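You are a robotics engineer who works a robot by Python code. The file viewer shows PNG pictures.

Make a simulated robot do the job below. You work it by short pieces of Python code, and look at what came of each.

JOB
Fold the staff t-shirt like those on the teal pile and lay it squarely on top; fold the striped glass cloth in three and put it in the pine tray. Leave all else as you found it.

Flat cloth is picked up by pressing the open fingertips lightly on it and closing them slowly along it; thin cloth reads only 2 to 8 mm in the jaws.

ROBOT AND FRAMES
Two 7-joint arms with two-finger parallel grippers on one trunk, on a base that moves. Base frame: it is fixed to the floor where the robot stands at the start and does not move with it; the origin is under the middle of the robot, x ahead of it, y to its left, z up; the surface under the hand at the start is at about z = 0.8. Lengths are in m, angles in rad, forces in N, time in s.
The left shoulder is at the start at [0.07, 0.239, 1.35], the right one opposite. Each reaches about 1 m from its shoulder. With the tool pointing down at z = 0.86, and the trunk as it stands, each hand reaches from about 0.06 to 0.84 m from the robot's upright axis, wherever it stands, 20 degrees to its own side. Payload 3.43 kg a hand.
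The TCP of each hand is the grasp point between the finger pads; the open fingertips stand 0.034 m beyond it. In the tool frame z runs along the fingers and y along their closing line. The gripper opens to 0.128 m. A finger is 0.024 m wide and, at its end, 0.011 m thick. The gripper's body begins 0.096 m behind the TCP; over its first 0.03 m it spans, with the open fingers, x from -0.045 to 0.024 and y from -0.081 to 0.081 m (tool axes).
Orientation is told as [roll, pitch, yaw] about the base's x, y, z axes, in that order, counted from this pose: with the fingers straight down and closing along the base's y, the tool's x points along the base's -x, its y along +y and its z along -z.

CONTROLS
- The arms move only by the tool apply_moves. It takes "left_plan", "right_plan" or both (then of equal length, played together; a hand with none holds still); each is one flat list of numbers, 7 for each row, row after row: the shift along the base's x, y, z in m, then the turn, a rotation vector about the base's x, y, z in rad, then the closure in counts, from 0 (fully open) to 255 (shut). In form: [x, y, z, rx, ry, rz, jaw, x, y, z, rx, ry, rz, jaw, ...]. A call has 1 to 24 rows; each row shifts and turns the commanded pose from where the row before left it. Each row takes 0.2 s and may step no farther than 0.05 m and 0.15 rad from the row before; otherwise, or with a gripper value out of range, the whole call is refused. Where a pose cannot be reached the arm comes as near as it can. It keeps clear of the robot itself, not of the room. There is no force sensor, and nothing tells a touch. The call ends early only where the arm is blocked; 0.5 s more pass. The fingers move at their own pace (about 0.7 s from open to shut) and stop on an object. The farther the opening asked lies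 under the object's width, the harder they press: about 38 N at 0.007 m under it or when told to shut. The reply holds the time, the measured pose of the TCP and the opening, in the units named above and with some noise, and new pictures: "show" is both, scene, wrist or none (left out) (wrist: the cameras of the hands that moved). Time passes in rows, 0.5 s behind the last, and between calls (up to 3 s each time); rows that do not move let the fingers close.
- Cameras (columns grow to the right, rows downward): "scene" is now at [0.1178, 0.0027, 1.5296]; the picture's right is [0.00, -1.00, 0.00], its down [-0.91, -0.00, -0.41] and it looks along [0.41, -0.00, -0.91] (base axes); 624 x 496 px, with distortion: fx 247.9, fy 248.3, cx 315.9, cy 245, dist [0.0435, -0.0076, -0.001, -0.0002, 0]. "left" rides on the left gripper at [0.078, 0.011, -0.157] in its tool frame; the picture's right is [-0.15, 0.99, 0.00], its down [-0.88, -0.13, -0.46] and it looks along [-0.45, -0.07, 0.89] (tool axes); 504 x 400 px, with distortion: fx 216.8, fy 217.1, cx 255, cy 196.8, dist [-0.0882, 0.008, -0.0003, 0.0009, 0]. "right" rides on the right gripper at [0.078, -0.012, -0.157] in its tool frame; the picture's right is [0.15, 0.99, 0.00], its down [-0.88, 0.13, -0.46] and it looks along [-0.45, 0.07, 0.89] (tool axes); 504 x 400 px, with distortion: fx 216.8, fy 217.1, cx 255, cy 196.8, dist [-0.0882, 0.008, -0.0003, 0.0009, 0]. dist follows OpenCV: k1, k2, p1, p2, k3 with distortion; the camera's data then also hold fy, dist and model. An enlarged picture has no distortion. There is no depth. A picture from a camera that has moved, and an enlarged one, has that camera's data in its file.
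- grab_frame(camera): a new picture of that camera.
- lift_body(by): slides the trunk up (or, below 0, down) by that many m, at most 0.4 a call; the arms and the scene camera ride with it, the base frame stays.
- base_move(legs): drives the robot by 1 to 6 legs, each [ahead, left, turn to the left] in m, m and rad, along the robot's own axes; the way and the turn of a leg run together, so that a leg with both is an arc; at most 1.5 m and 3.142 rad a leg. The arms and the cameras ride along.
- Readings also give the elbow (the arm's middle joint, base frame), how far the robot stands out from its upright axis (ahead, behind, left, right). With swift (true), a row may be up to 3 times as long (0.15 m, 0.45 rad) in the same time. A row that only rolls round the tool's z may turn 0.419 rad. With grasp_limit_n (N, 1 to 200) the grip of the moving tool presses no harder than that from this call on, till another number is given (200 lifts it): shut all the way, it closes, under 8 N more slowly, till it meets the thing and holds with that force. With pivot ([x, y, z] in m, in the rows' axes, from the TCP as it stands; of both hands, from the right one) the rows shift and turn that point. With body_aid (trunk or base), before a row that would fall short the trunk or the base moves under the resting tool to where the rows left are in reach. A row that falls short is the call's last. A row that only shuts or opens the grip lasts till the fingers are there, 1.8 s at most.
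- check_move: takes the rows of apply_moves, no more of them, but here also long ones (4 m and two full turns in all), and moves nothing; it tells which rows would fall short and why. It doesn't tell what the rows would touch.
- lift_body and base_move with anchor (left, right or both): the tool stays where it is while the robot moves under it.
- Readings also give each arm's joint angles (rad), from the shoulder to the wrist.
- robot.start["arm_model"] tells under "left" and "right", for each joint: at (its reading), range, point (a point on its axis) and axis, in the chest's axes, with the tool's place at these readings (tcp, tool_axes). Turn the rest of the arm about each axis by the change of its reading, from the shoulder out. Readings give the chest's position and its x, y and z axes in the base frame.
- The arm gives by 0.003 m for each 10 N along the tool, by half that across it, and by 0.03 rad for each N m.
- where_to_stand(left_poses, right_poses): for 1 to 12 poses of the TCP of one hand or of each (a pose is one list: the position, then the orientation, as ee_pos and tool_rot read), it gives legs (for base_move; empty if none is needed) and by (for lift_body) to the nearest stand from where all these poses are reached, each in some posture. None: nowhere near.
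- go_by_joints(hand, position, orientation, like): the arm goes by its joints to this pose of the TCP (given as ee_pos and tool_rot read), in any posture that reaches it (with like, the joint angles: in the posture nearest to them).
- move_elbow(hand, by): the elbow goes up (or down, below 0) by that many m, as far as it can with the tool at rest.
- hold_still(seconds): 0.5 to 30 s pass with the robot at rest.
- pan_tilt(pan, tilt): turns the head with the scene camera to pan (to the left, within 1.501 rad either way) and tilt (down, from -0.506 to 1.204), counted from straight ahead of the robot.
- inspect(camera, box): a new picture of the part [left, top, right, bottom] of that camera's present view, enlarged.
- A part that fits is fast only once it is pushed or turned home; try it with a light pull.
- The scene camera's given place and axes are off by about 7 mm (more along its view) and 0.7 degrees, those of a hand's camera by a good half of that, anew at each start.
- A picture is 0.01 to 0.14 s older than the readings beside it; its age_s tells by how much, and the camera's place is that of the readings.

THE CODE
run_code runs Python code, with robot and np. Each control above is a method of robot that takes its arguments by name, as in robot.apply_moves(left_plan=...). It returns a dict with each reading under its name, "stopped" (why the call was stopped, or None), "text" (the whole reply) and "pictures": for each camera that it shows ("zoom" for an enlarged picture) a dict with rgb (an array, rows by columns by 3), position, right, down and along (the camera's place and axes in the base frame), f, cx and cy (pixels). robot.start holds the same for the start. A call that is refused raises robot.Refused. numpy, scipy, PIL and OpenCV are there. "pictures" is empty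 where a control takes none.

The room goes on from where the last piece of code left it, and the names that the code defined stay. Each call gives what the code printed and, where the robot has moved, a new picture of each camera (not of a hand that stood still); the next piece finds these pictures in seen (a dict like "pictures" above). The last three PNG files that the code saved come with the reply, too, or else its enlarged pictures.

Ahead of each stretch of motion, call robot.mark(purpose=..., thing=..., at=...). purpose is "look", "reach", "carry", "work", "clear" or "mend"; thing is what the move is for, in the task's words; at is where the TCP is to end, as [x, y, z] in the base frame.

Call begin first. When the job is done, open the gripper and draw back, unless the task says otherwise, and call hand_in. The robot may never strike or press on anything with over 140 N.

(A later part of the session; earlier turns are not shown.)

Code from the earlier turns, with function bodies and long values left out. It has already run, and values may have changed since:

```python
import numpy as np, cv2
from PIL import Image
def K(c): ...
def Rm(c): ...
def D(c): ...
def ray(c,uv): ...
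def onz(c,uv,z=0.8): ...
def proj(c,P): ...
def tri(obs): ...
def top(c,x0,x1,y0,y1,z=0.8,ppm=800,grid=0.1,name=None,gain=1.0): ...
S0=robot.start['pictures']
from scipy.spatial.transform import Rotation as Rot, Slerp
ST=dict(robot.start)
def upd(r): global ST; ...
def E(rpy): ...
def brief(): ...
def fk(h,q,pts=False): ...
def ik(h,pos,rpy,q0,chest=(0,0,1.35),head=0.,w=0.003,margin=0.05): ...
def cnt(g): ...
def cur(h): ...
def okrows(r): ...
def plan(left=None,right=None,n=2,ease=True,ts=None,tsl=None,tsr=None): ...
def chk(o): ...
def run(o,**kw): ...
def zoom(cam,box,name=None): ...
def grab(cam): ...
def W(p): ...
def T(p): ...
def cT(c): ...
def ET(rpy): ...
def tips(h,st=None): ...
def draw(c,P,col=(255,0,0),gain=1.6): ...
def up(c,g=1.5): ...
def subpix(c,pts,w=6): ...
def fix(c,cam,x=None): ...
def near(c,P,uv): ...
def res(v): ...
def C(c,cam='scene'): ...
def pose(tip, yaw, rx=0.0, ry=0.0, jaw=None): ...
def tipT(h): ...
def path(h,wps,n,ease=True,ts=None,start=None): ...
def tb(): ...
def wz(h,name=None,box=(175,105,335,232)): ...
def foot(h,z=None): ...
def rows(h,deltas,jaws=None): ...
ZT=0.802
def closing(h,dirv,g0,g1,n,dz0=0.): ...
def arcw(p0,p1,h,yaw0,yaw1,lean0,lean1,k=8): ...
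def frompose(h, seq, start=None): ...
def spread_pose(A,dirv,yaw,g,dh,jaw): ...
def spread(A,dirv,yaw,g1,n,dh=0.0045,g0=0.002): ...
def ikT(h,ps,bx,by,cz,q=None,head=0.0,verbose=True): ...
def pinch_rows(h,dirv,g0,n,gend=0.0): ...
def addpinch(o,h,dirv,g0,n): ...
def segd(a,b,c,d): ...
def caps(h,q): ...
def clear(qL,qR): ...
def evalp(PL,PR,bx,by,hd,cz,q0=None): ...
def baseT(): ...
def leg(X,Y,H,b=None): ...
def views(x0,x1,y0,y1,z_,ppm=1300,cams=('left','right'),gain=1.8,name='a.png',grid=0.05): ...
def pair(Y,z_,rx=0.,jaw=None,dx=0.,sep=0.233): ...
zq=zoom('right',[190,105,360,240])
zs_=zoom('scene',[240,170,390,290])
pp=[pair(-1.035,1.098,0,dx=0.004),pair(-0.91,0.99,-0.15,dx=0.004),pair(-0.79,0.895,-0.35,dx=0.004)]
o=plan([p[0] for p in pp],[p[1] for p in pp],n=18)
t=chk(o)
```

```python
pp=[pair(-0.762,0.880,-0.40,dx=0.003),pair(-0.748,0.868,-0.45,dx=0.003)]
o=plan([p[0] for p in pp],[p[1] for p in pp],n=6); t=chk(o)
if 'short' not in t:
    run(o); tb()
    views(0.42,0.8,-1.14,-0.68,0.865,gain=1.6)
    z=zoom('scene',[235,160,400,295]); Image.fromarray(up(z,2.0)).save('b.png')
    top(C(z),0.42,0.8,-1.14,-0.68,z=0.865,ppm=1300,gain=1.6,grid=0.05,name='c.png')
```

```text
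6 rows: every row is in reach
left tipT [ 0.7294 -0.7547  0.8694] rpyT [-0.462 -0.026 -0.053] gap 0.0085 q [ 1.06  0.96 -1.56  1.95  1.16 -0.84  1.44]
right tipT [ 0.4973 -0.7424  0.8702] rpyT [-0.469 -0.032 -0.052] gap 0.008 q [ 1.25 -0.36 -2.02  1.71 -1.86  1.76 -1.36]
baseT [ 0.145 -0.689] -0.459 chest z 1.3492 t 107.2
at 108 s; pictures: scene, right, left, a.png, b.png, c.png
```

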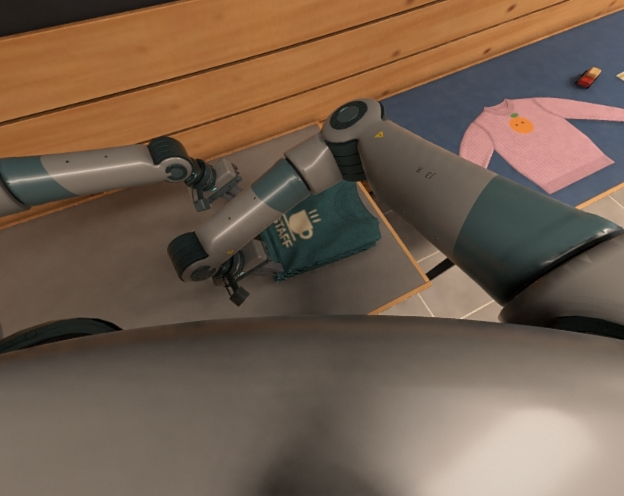

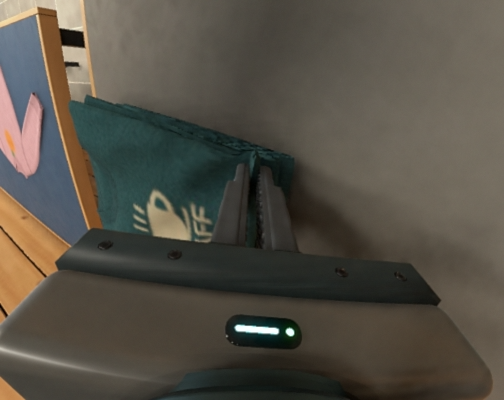

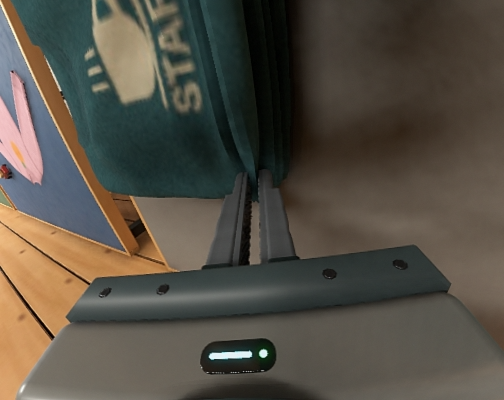

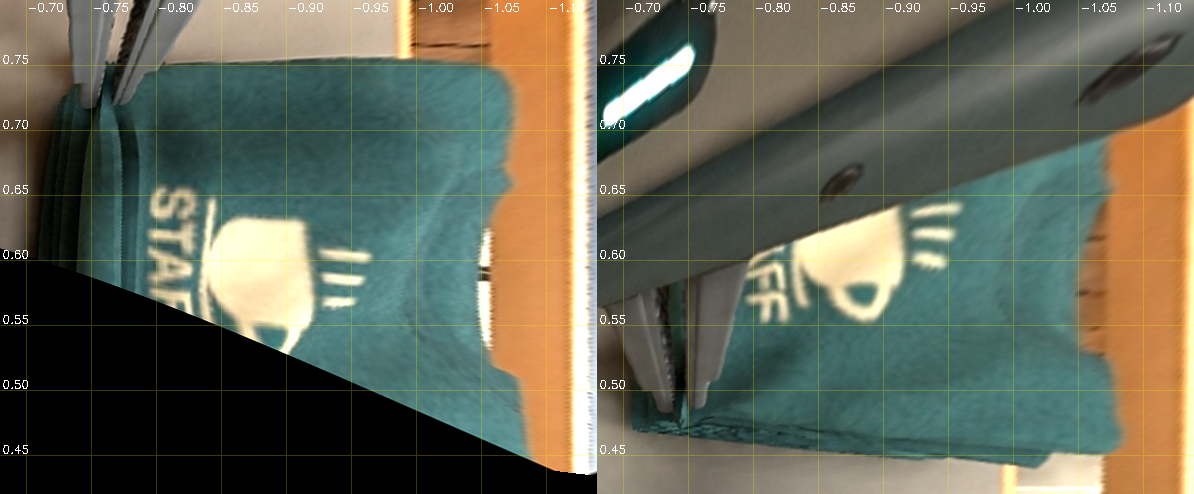

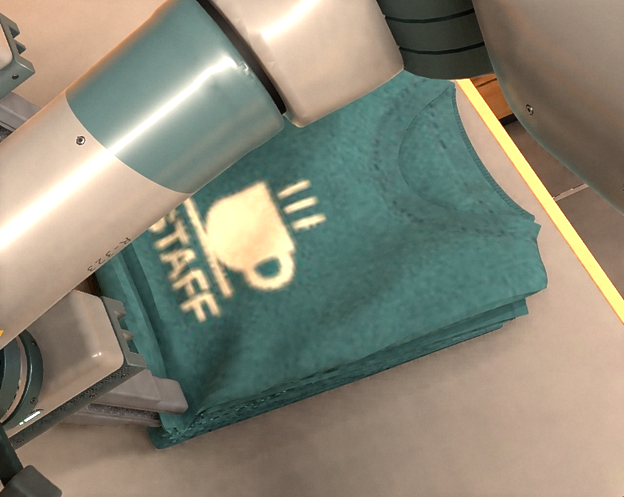

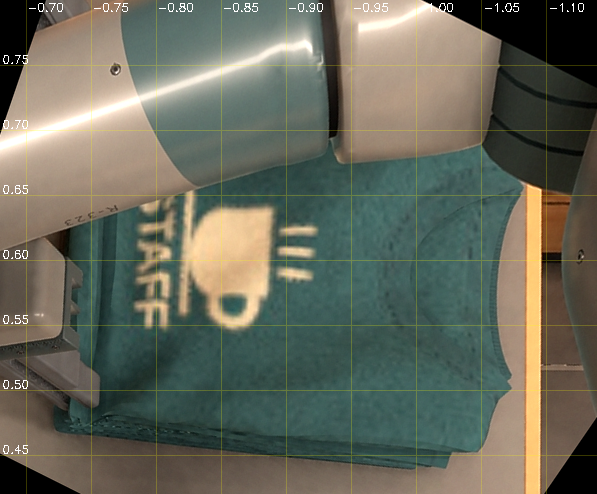

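```python
pp=[pair(-0.739,0.872,-0.40,cnt(0.028),dx=0.003),pair(-0.722,0.90,-0.25,cnt(0.034),dx=0.003),pair(-0.68,0.955,0,cnt(0.04),dx=0.003)]
o=plan([p[0] for p in pp],[p[1] for p in pp],n=9,ease=False,ts=[3/9,6/9,1]); t=chk(o)
if 'short' not in t:
    robot.mark(purpose='clear',thing='folded staff t-shirt on the pile',at=list(pp[-1][0][0]))
    run(o); tb()
    views(0.42,0.8,-1.14,-0.68,0.865,gain=1.6)
    z=zoom('scene',[235,160,400,295]); Image.fromarray(up(z,2.0)).save('b.png')
    zb=zoom('right',[20,100,260,270]);za=zoom('left',[20,20,260,210]); Image.fromarray(np.hstack([up(za,1.8),up(zb,1.8)])).save('c.png')
```

```text
9 rows: every row is in reach
left tipT [ 0.7354 -0.6861  0.9523] rpyT [ 0.008 -0.006 -0.046] gap 0.0408 q [ 1.34  0.89 -1.62  2.03  1.33 -1.44  1.57]
right tipT [ 0.4994 -0.6728  0.9531] rpyT [ 0.013  0.009 -0.045] gap 0.0398 q [ 1.31 -0.19 -1.74  1.95 -1.85  1.55 -1.39]
baseT [ 0.145 -0.689] -0.459 chest z 1.349 t 110.6
at 111 s; pictures: scene, right, left, a.png, b.png, c.png
```

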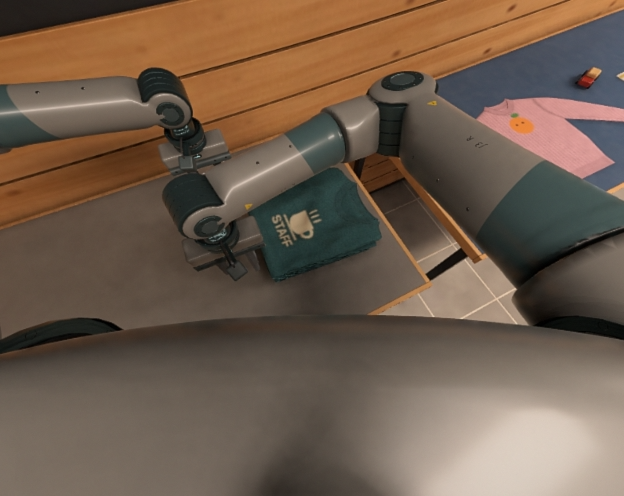

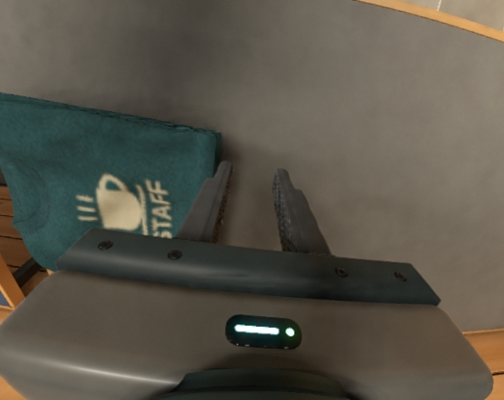

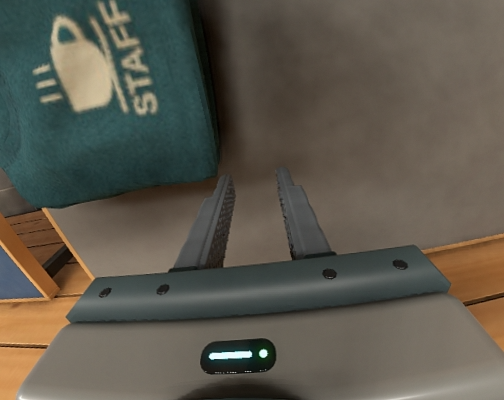

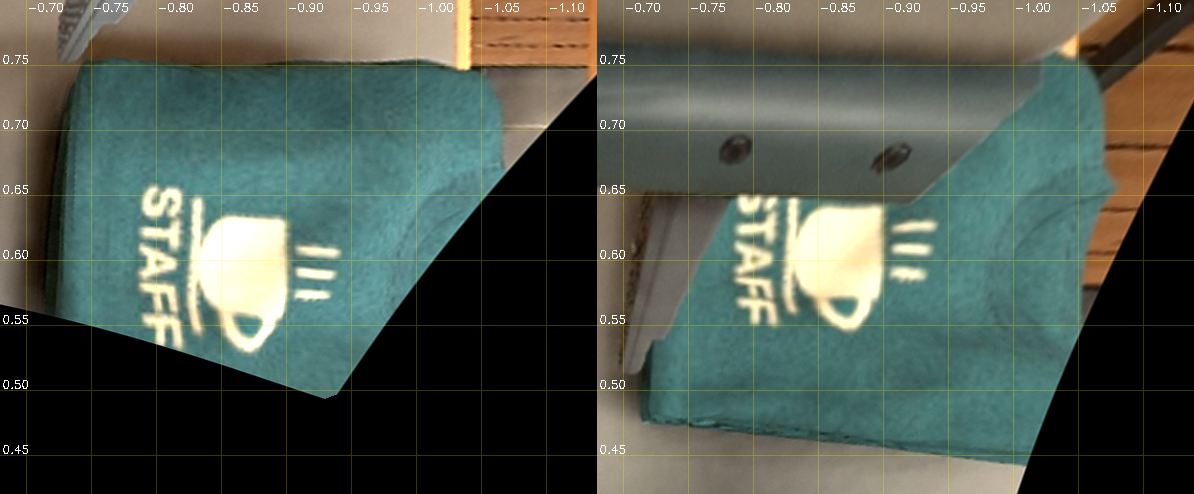

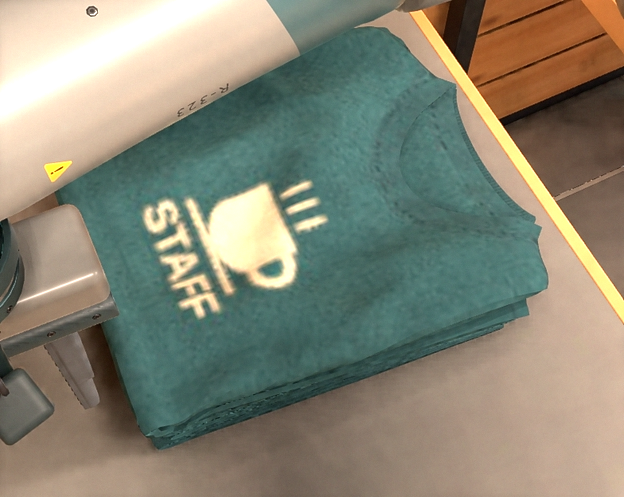

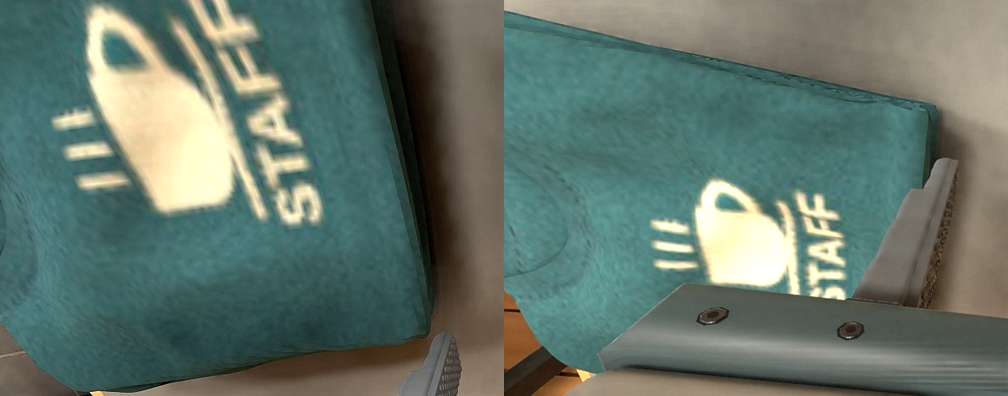

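```python
robot.mark(purpose='reach',thing='striped glass cloth',at=list(pose([0.47,0.16,0.95],0)[0]))
upd(robot.base_move(legs=[leg(0.07,-0.16,0.0)])); tb(); brief()
```

```text
left tipT [0.5981 0.105  0.9523] rpyT [ 0.005 -0.004  0.409] gap 0.0408 q [ 1.34  0.89 -1.62  2.03  1.33 -1.44  1.57]
right tipT [0.3814 0.0136 0.9528] rpyT [0.012 0.009 0.41 ] gap 0.0398 q [ 1.31 -0.19 -1.74  1.96 -1.85  1.55 -1.39]
baseT [ 0.074 -0.161] -0.007 chest z 1.3497 t 113.6
left [0.5839 0.1663 0.9863] [ 0.005 -0.004  0.513] gap 0.0408 elb [0.39  0.433 1.279] q [ 1.34  0.89 -1.62  2.03  1.33 -1.44  1.57]
right [0.3784 0.0529 0.9868] [0.012 0.009 0.514] gap 0.0398 elb [ 0.572 -0.232  1.239] q [ 1.31 -0.19 -1.74  1.96 -1.85  1.55 -1.39]
base [0.0902, -0.1525, 0.097] chest [0.0915, -0.1453, 1.3497] t 113.6 out [0.574, 0.299, 0.628, 0.303]
at 114 s; pictures: scene, right, left
```

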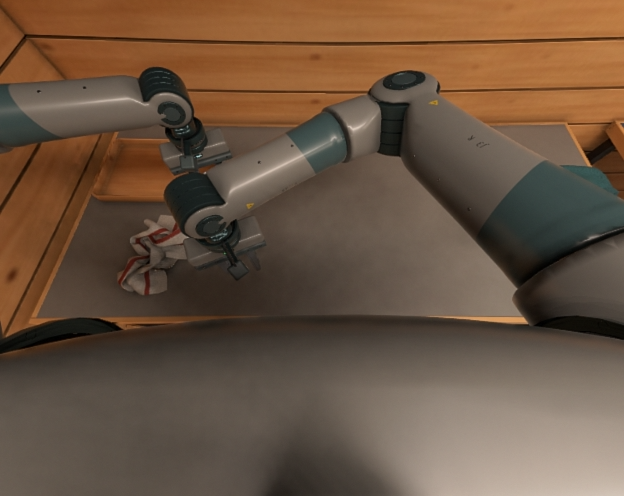

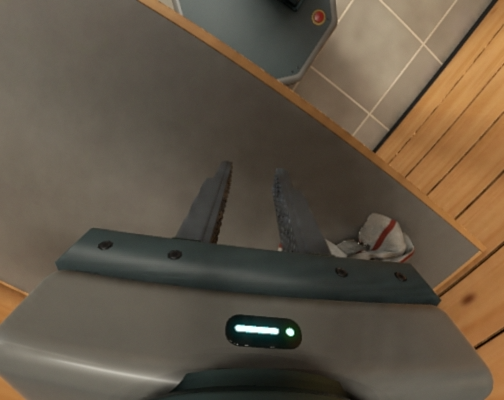

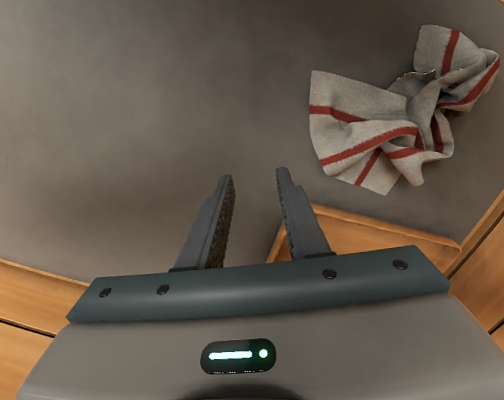

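```python
cl=zoom('left',[295,15,504,205]); cs=zoom('scene',[108,205,200,300])
Image.fromarray(cv2.resize(up(cl,1.5),None,fx=1.8,fy=1.8,interpolation=cv2.INTER_CUBIC)).save('a.png')
Image.fromarray(cv2.resize(up(cs,1.9),None,fx=1.5,fy=1.5,interpolation=cv2.INTER_CUBIC)).save('b.png')
ims=[top(C(c,k),0.33,0.68,0.12,0.47,z=0.803,ppm=1400,gain=g,grid=0.05) for c,k,g in((cl,'left',1.5),(S0['left'],'left',1.2),(S0['right'],'right',1.1))]
Image.fromarray(np.hstack([i[:489,:489] for i in ims])).save('c.png')
```

```text
at 114 s; pictures: a.png, b.png, c.png
```

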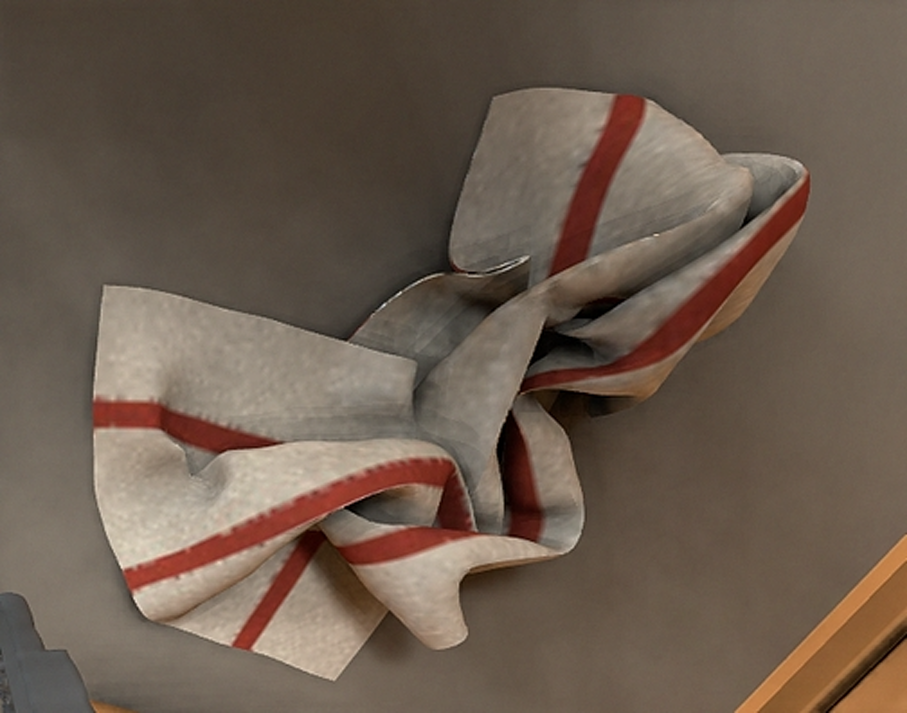

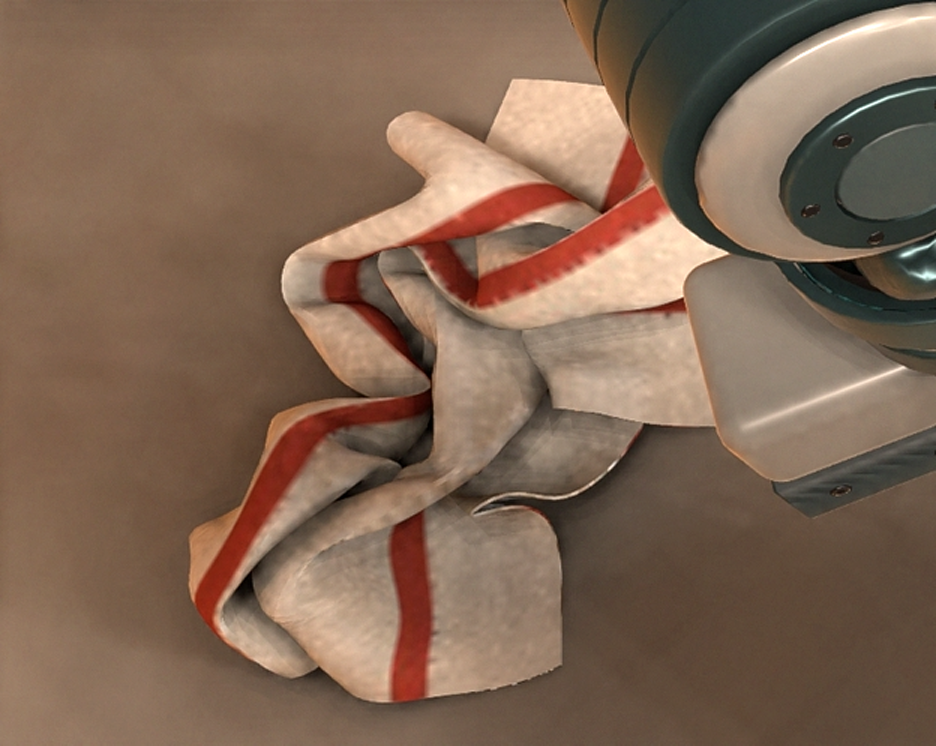

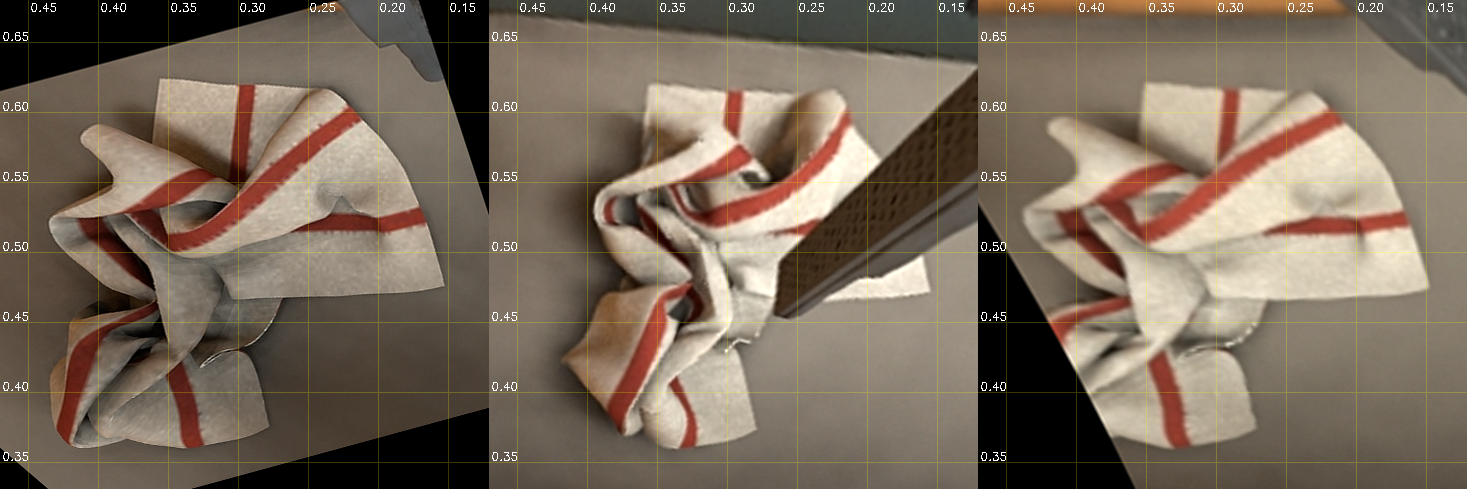

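```python
CL=C(cl,'left')
print(onz(CL,np.array([(105,285),(95,400),(250,310),(335,680),(240,646),(385,613),(493,97)])/1.8,0.802))
print(tri([(CL,np.array((335,680))/1.8),(C(cs),np.array((512,80))/1.5)]),tri([(CL,np.array((450,640))/1.8),(C(cs),np.array((400,118))/1.5)]))
A=np.array([0.475,0.153]); eA=np.array([0.97,0.24]); nA=np.array([-0.24,0.97])
Bc=np.array([0.621,0.354]); eB=np.array([-0.04,-1.0]); nB=np.array([-1.0,0.04])
gA=A+eA*0.019+nA*0.024; gB=Bc+eB*0.016+nB*0.024
yA=np.arctan2(-nA[0],nA[1])-np.pi; yB=-np.pi/2-0.04
PR=[pose([*gA,0.86],yA),pose([*gA,0.80],yA),pose([0.5,0.0,1.05],-2.2),pose([0.6,-0.28,1.28],-np.pi/2,0,-0.3)]
PL=[pose([*gB,0.86],yB),pose([*gB,0.80],yB),pose([0.6,0.22,1.05],yB),pose([0.6,0.0,1.28],-np.pi/2,0,-0.3)]
qR=np.array(ST['right_joint angles']); qR[6]+=3.2; qL=np.array(ST['left_joint angles']); qL[6]-=2.0
for B in[(0.074,-0.161,0),(0.07,-0.10,0.0),(0.07,-0.12,0.25),(0.07,-0.16,0.3)]:
    e=evalp(PL,PR,*B,1.35,q0=(qL,qR)); el=Rot.from_euler('z',B[2]).apply(fk('left',e[3][1][2],True)[2][3])+[B[0],B[1],1.35]
    print(B,e[:3],np.round(e[4][1][2],2),np.round(e[4][3][2],2),'left elbow',np.round(el,2))
```

```text
[[0.47567156 0.15355685 0.802     ]
 [0.5206336  0.16687404 0.802     ]
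 [0.46758634 0.22022197 0.802     ]
 [0.62384351 0.35721276 0.802     ]
 [0.61863101 0.2938151  0.802     ]
 [0.57981951 0.36170382 0.802     ]
 [0.37510735 0.27848792 0.802     ]]
(array([0.62536725, 0.36124636, 0.79624213]), [0.0005173332982607679, 0.0005173332982606891]) (array([0.57571199, 0.36117639, 0.85005847]), [0.0006506531912965346, 0.0006506531912966948])
(0.074, -0.161, 0) (array([0., 0., 0., 0.]), array([0.053, 0.056, 0.   , 0.   ]), array([0.107, 0.111, 0.083, 0.119])) [ 0.88 -0.35 -1.57  1.17 -2.27  1.43  1.29] [ 1.67  0.52 -1.12  2.11 -1.54  1.96 -0.02] left elbow [0.33 0.45 1.25]
(0.07, -0.1, 0.0) (array([0., 0., 0., 0.]), array([0.005, 0.009, 0.   , 0.   ]), array([0.064, 0.067, 0.083, 0.119])) [ 0.89 -0.35 -1.57  1.14 -2.24  1.51  1.27] [ 1.65  0.67 -1.09  2.14 -1.53  1.96 -0.13] left elbow [0.35 0.49 1.24]
(0.07, -0.12, 0.25) (array([0., 0., 0., 0.]), array([0., 0., 0., 0.]), array([0.059, 0.059, 0.083, 0.119])) [ 1.14 -0.18 -1.81  1.26 -1.94  1.31  1.55] [ 1.87  0.98 -1.31  2.3  -1.4   1.84  0.01] left elbow [0.31 0.46 1.21]
(0.07, -0.16, 0.3) (array([0., 0., 0., 0.]), array([0., 0., 0., 0.]), array([0.059, 0.059, 0.083, 0.119])) [ 1.13 -0.23 -1.79  1.14 -1.92  1.3   1.52] [ 1.87  0.93 -1.3   2.31 -1.39  1.86  0.11] left elbow [0.3  0.42 1.21]
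at 114 s; pictures: none, as the robot has not moved
```

```python
upd(robot.base_move(legs=[leg(0.08,-0.078,0.0)])); tb()
Bc=np.array([0.623,0.356]); gB=Bc+eB*0.023+nB*0.023; gA=A+eA*0.019+nA*0.023
g0=0.034
Rr=[pose([0.43,0.11,0.93],-1.2,jaw=cnt(g0)),pose([*gA,0.85],yA,jaw=cnt(g0))]
L=[pose([0.61,0.27,0.94],-0.6,jaw=cnt(g0)),pose([gB[0]+0.012,gB[1],0.872],yB,jaw=cnt(g0))]
o=plan(L,Rr,n=20,ts=[0.5,1]); t=chk(o)
if 'short' not in t:
    robot.mark(purpose='reach',thing='striped glass cloth, two corners of one end',at=list(Rr[-1][0]))
    run(o); tb(); brief()
    za=wz('left',box=(170,90,370,250)); zb=wz('right',box=(170,90,370,250))
    Image.fromarray(np.hstack([draw(C(za,'left'),foot('left',0.802),gain=1.4),draw(C(zb,'right'),foot('right',0.802),gain=1.4)])).save('a.png')
```

```text
left tipT [0.6024 0.1891 0.9542] rpyT [ 0.008 -0.003  0.417] gap 0.0408 q [ 1.34  0.89 -1.62  2.03  1.33 -1.44  1.57]
right tipT [0.3861 0.098  0.9527] rpyT [0.013 0.008 0.417] gap 0.0398 q [ 1.31 -0.19 -1.74  1.95 -1.85  1.55 -1.39]
baseT [ 0.079 -0.078] 0.005 chest z 1.3504 t 115.5
25 rows: every row is in reach
left tipT [0.6093 0.3358 0.8709] rpyT [-3.000e-03 -1.000e-03 -1.608e+00] gap 0.0337 q [ 1.29  1.08 -1.76  1.8   1.32 -1.18 -0.83]
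right tipT [0.4891 0.181  0.8499] rpyT [ 0.004 -0.003 -2.895] gap 0.0339 q [ 0.91 -0.3  -1.5   1.35 -2.25  1.68  1.35]
baseT [ 0.079 -0.077] 0.005 chest z 1.3501 t 122.6
left [0.5712 0.3973 0.9049] [-3.000e-03 -1.000e-03 -1.504e+00] gap 0.0337 elb [0.308 0.562 1.278] q [ 1.29  1.08 -1.76  1.8   1.32 -1.18 -0.83]
right [0.4677 0.231  0.8839] [ 0.004 -0.003 -2.791] gap 0.0339 elb [ 0.482 -0.108  1.108] q [ 0.91 -0.3  -1.5   1.35 -2.25  1.68  1.35]
base [0.087, -0.0688, 0.109] chest [0.0902, -0.0646, 1.3501] t 122.6 out [0.599, 0.299, 0.684, 0.311]
at 123 s; pictures: scene, right, left, a.png
```

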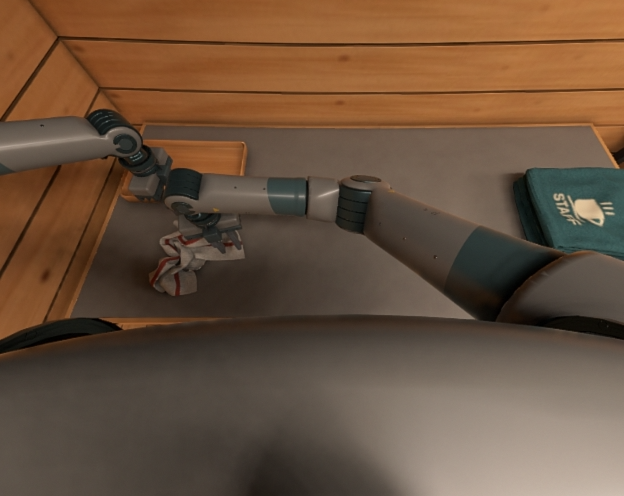

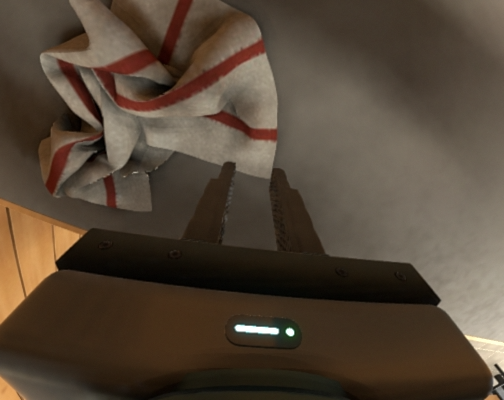

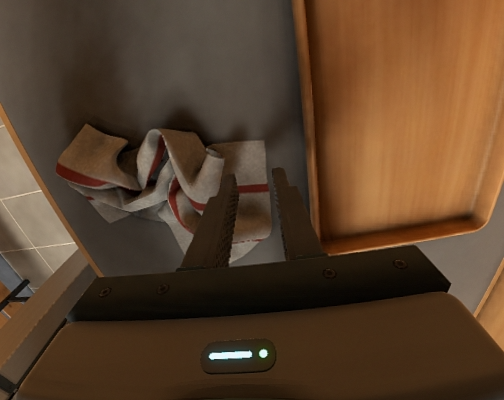

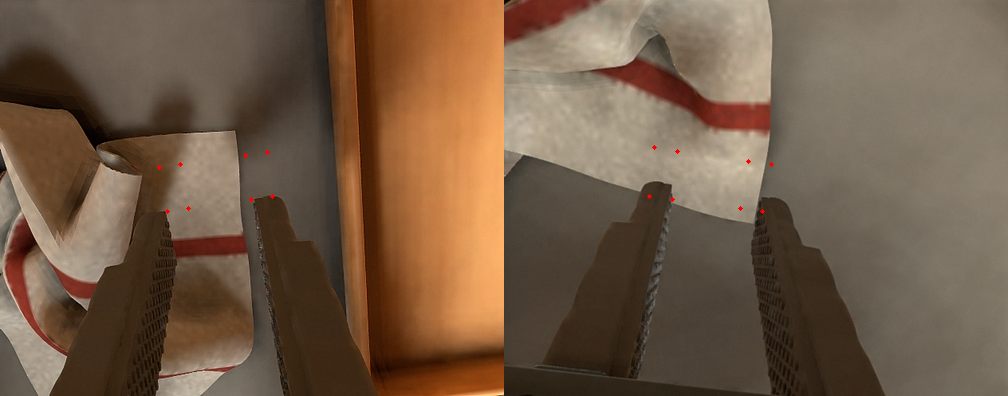

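```python
gA2=gA+eA*0.003-nA*0.002
L=[pose([0.607,0.336,0.83],yB),pose([0.5995,0.336,0.812],yB),pose([0.599,0.336,0.799],yB)]
Rr=[pose([*gA2,0.825],yA),pose([*gA2,0.812],yA),pose([*gA2,0.799],yA)]
o=plan(L,Rr,n=7,ts=[0.45,0.75,1])
addpinch(o,'left',nB,g0,5); addpinch(o,'right',nA,g0,5)
t=chk(o)
if 'short' not in t:
    run(o); tb(); print(ST['stands out'])
    za=wz('left'); zb=wz('right')
    Image.fromarray(np.hstack([up(za,1.4),up(zb,1.4)])).save('a.png')
```

```text
14 rows: every row is in reach
left tipT [0.5861 0.3344 0.8005] rpyT [ 0.009 -0.002 -1.617] gap 0.0026 q [ 1.18  1.06 -1.81  1.77  1.22 -1.04 -0.79]
right tipT [0.4857 0.1933 0.8022] rpyT [ 1.000e-03  0.000e+00 -2.901e+00] gap 0.0018 q [ 0.89 -0.33 -1.58  1.22 -2.25  1.55  1.32]
baseT [ 0.079 -0.077] 0.005 chest z 1.35 t 130.8
[0.573, 0.299, 0.679, 0.313]
at 131 s; pictures: scene, right, left, a.png
```

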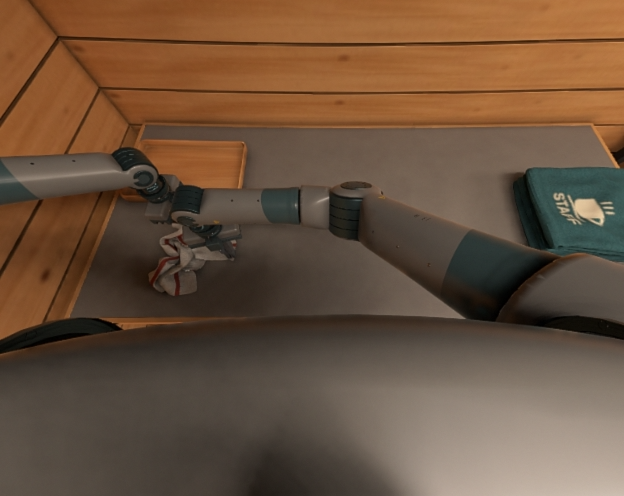

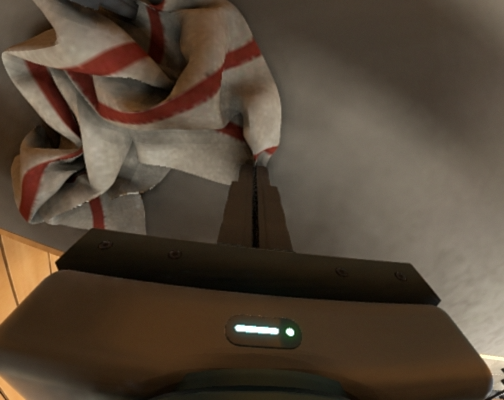

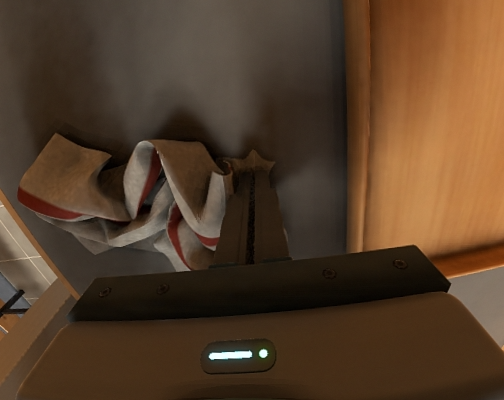

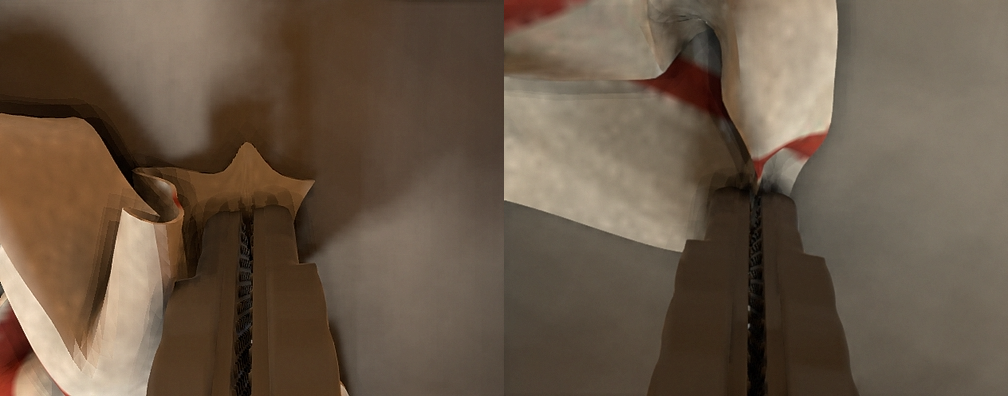

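```python
L=[pose([0.59,0.325,0.90],yB),pose([0.65,0.21,1.14],-np.pi/2,0,-0.1),pose([0.76,0.035,1.29],-np.pi/2,0,-0.35)]
Rr=[pose([0.49,0.175,0.90],yA+0.15),pose([0.595,0.01,1.14],-2.1,0,-0.1),pose([0.76,-0.19,1.29],-np.pi/2,0,-0.35)]
o=plan(L,Rr,n=20,ts=[0.17,0.6,1]); t=chk(o)
if 'short' not in t:
    robot.mark(purpose='work',thing='striped glass cloth, hang it out and spread it',at=list(L[-1][0]))
    run(o); tb()
    hz=zoom('scene',[230,30,400,230]); Image.fromarray(cv2.resize(up(hz,1.3),None,fx=1.5,fy=1.5,interpolation=cv2.INTER_CUBIC)).save('a.png')
```

```text
20 rows: every row is in reach
left tipT [0.7589 0.0365 1.2888] rpyT [ 3.430e-01  1.000e-03 -1.568e+00] gap 0.0026 q [ 1.89  0.48 -1.51  1.68  1.55 -1.63 -0.38]
right tipT [ 0.7602 -0.191   1.2866] rpyT [ 3.410e-01  1.000e-03 -1.572e+00] gap 0.0018 q [ 1.82  0.49 -1.4   1.68 -1.64  1.7  -0.39]
baseT [ 0.079 -0.077] 0.005 chest z 1.3496 t 136.2
at 137 s; pictures: scene, right, left, a.png
```

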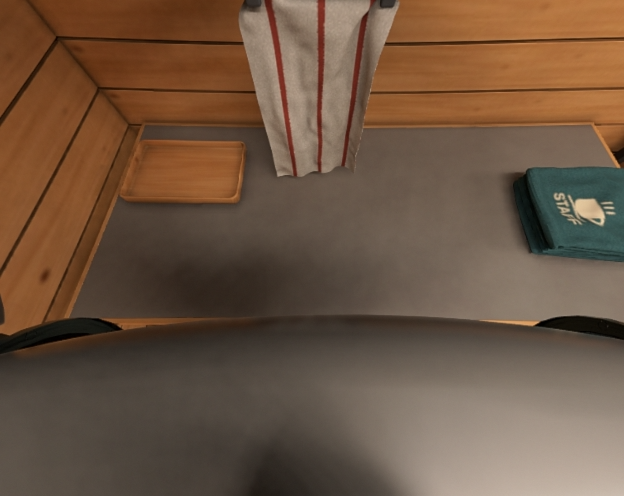

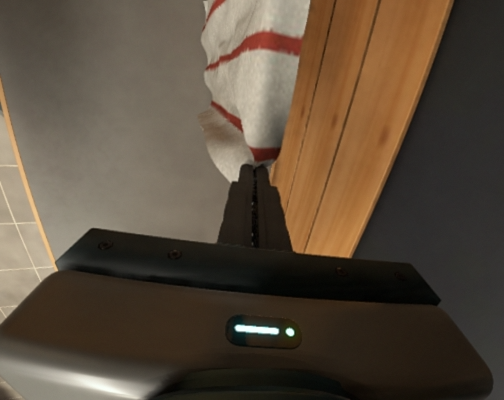

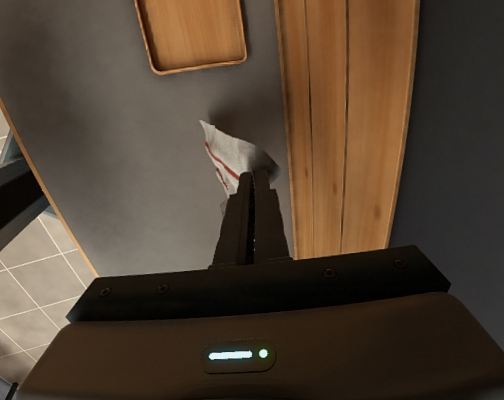

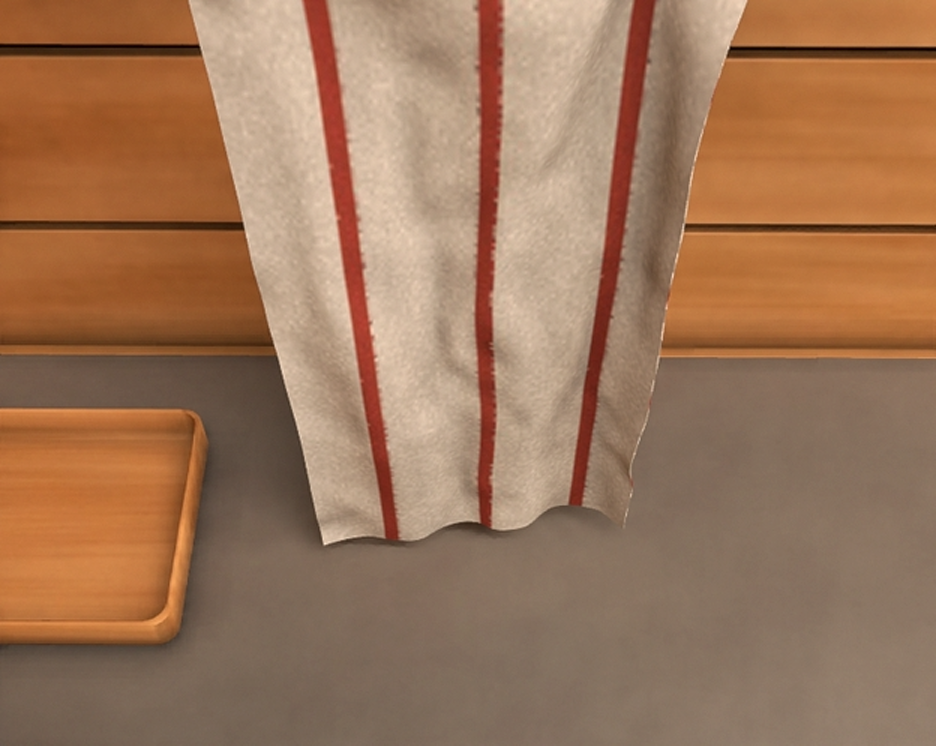

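```python
H=C(hz)
print(tri([(H,np.array((324,545))/1.5),(C(seen['left'],'left'),(200,120))]))
def onx(c,uv,X):
    d=ray(c,uv); o=np.array(c['position']); return o+d*((X-o[0])/d[:,0])[:,None]
for X in(0.75,0.77,0.79): print(X,np.round(onx(H,np.array([(324,545),(625,527),(486,525),(190,0),(316,0),(489,0),(644,0),(747,0)])/1.5,X),3))
zt=zoom('scene',[225,0,415,110]); Image.fromarray(up(zt,1.4)).save('a.png')
zb=zoom('right',[170,0,330,200]); Image.fromarray(up(zb,1.3)).save('b.png')
```

```text
(array([0.76206695, 0.06277454, 0.82371007]), [2.7459539265171887e-05, 2.7459539265084006e-05])
0.75 [[ 0.75   0.06   0.839]
 [ 0.75  -0.203  0.862]
 [ 0.75  -0.083  0.865]
 [ 0.75   0.066  1.249]
 [ 0.75   0.004  1.249]
 [ 0.75  -0.08   1.249]
 [ 0.75  -0.156  1.249]
 [ 0.75  -0.206  1.249]]
0.77 [[ 0.77   0.065  0.814]
 [ 0.77  -0.207  0.838]
 [ 0.77  -0.083  0.841]
 [ 0.77   0.071  1.24 ]
 [ 0.77   0.007  1.239]
 [ 0.77  -0.08   1.239]
 [ 0.77  -0.159  1.239]
 [ 0.77  -0.211  1.239]]
0.79 [[ 0.79   0.07   0.789]
 [ 0.79  -0.212  0.814]
 [ 0.79  -0.084  0.817]
 [ 0.79   0.076  1.23 ]
 [ 0.79   0.01   1.23 ]
 [ 0.79  -0.081  1.229]
 [ 0.79  -0.162  1.229]
 [ 0.79  -0.216  1.229]]
at 139 s; pictures: a.png, b.png
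```

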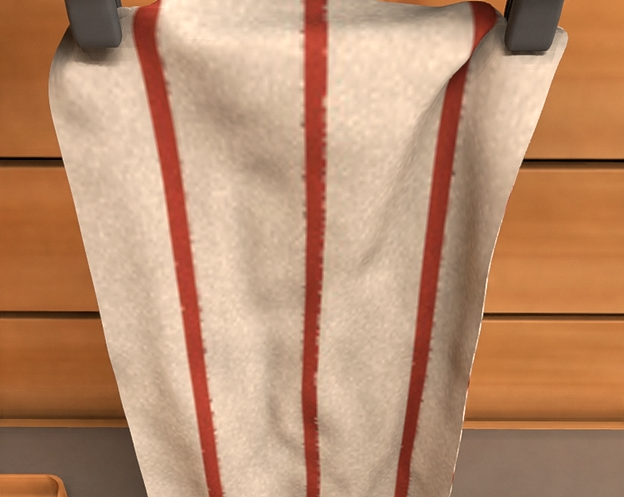

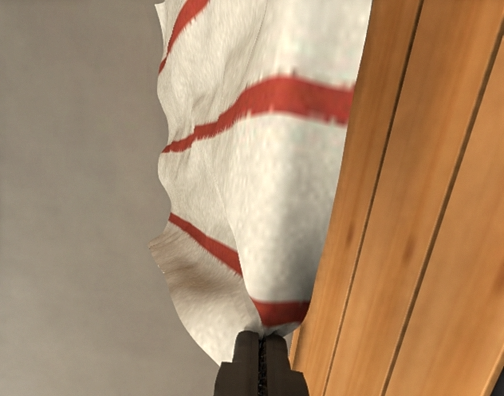

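```python
YC=-0.078; SEP=0.243
def pr(X,z_,ry,jaw=None,sep=None,dX=0.):
    s=(SEP if sep is None else sep)/2
    return pose([X+dX,YC+s,z_],-np.pi/2,0,ry,jaw),pose([X-dX,YC-s,z_],-np.pi/2,0,ry,jaw)
pp=[pr(0.88,1.283,-0.35),pr(0.84,1.245,-0.33),pr(0.68,1.085,-0.2),pr(0.495,0.91,0.1)]
o=plan([p[0] for p in pp],[p[1] for p in pp],n=24,ts=[0.22,0.35,0.65,1]); t=chk(o)
if 'short' not in t:
    robot.mark(purpose='work',thing='striped glass cloth, lay it flat',at=list(pp[-1][0][0]))
    run(o); tb()
    z=zoom('scene',[230,120,410,280]); top(C(z),0.4,1.0,-0.3,0.15,z=ZT,ppm=1300,name='a.png',gain=1.3,grid=0.05)
```

```text
24 rows: every row is in reach
left tipT [0.4957 0.0429 0.9104] rpyT [-0.096 -0.009 -1.572] gap 0.0026 q [ 1.32  0.59 -1.79  2.17  1.28 -1.39  0.04]
right tipT [ 0.4968 -0.1974  0.9094] rpyT [-0.089  0.013 -1.567] gap 0.0021 q [ 1.23  0.61 -1.68  2.18 -1.89  1.47  0.02]
baseT [ 0.079 -0.077] 0.005 chest z 1.3502 t 144.3
at 144 s; pictures: scene, right, left, a.png
```

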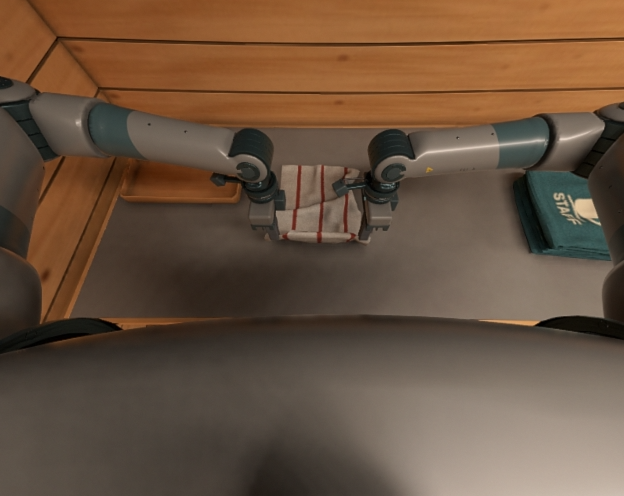

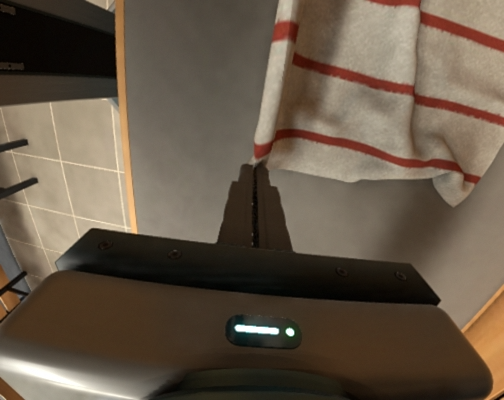

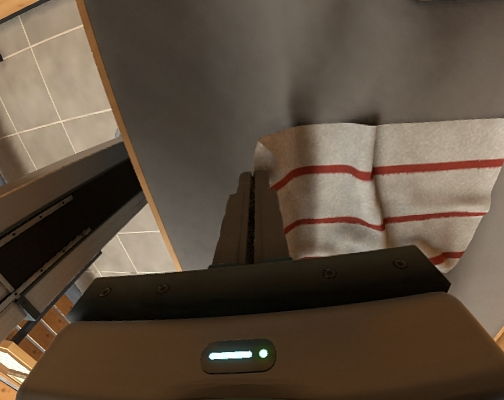

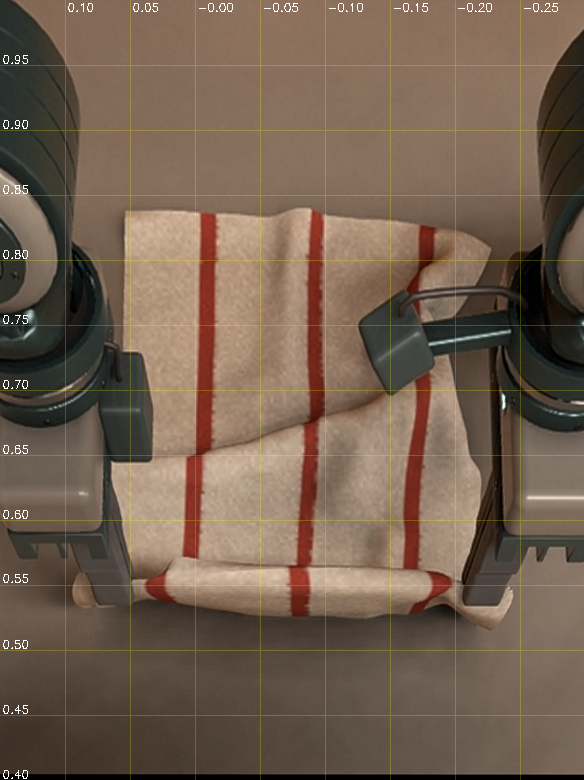

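```python
zb=zoom('right',[250,0,504,215]); za=zoom('left',[250,100,504,290])
Image.fromarray(np.hstack([up(za,1.3),up(zb,1.3)])).save('a.png')
z2=zoom('scene',[265,155,375,250]); Image.fromarray(up(z2,1.5)).save('b.png')
Image.fromarray(np.hstack([top(C(za,'left'),0.48,0.9,-0.27,0.1,z=ZT,ppm=1300,gain=1.3,grid=0.05),top(C(zb,'right'),0.48,0.9,-0.27,0.1,z=ZT,ppm=1300,gain=1.3,grid=0.05)])).save('c.png')
```

```text
at 144 s; pictures: a.png, b.png, c.png
```

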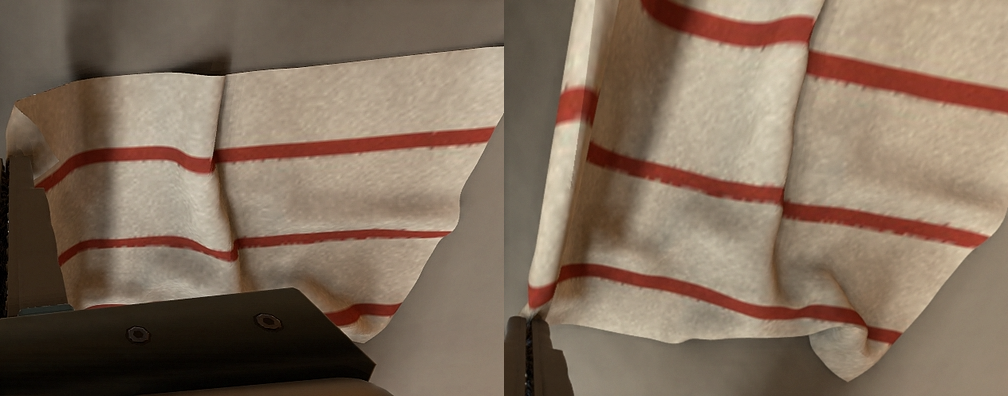

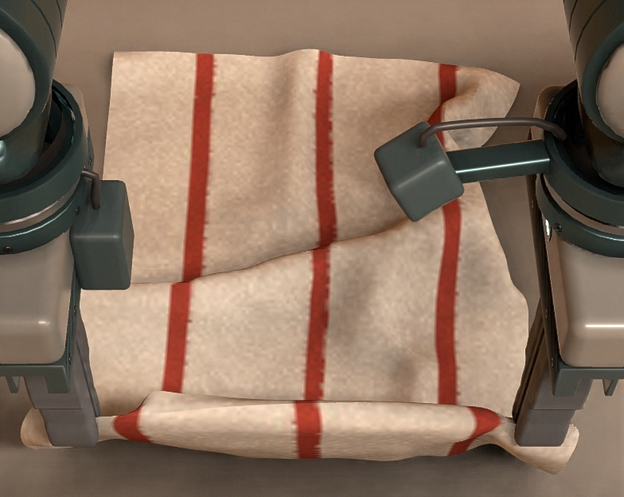

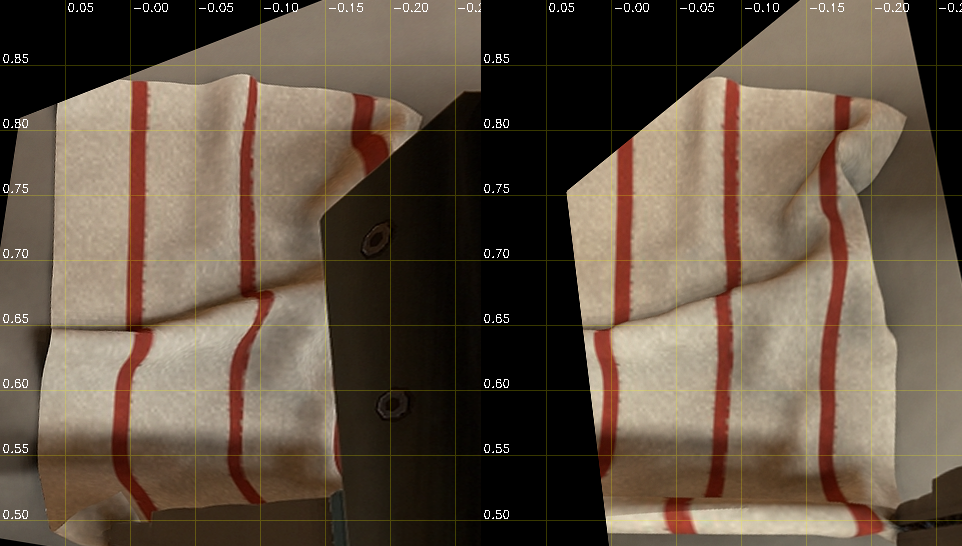

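```python
pp=[pr(0.40,0.885,0.15,sep=0.246)]
o=plan([p[0] for p in pp],[p[1] for p in pp],n=7); t=chk(o)
if 'short' not in t:
    run(o); tb()
    z=zoom('scene',[240,150,400,300]); top(C(z),0.35,0.9,-0.3,0.15,z=ZT,ppm=1300,name='a.png',gain=1.3,grid=0.05)
    zb=zoom('right',[250,0,504,215]); za=zoom('left',[250,100,504,290])
    Image.fromarray(np.hstack([up(za,1.3),up(zb,1.3)])).save('b.png')
```

```text
7 rows: every row is in reach
left tipT [0.3992 0.0425 0.8848] rpyT [-0.146 -0.009 -1.57 ] gap 0.0026 q [ 1.21  0.58 -1.85  2.34  1.15 -1.42  0.25]
right tipT [ 0.3975 -0.1998  0.8865] rpyT [-0.148 -0.002 -1.574] gap 0.0021 q [ 1.13  0.6  -1.75  2.35 -2.    1.5   0.22]
baseT [ 0.079 -0.077] 0.005 chest z 1.3491 t 146.3
at 146 s; pictures: scene, right, left, a.png, b.png
```

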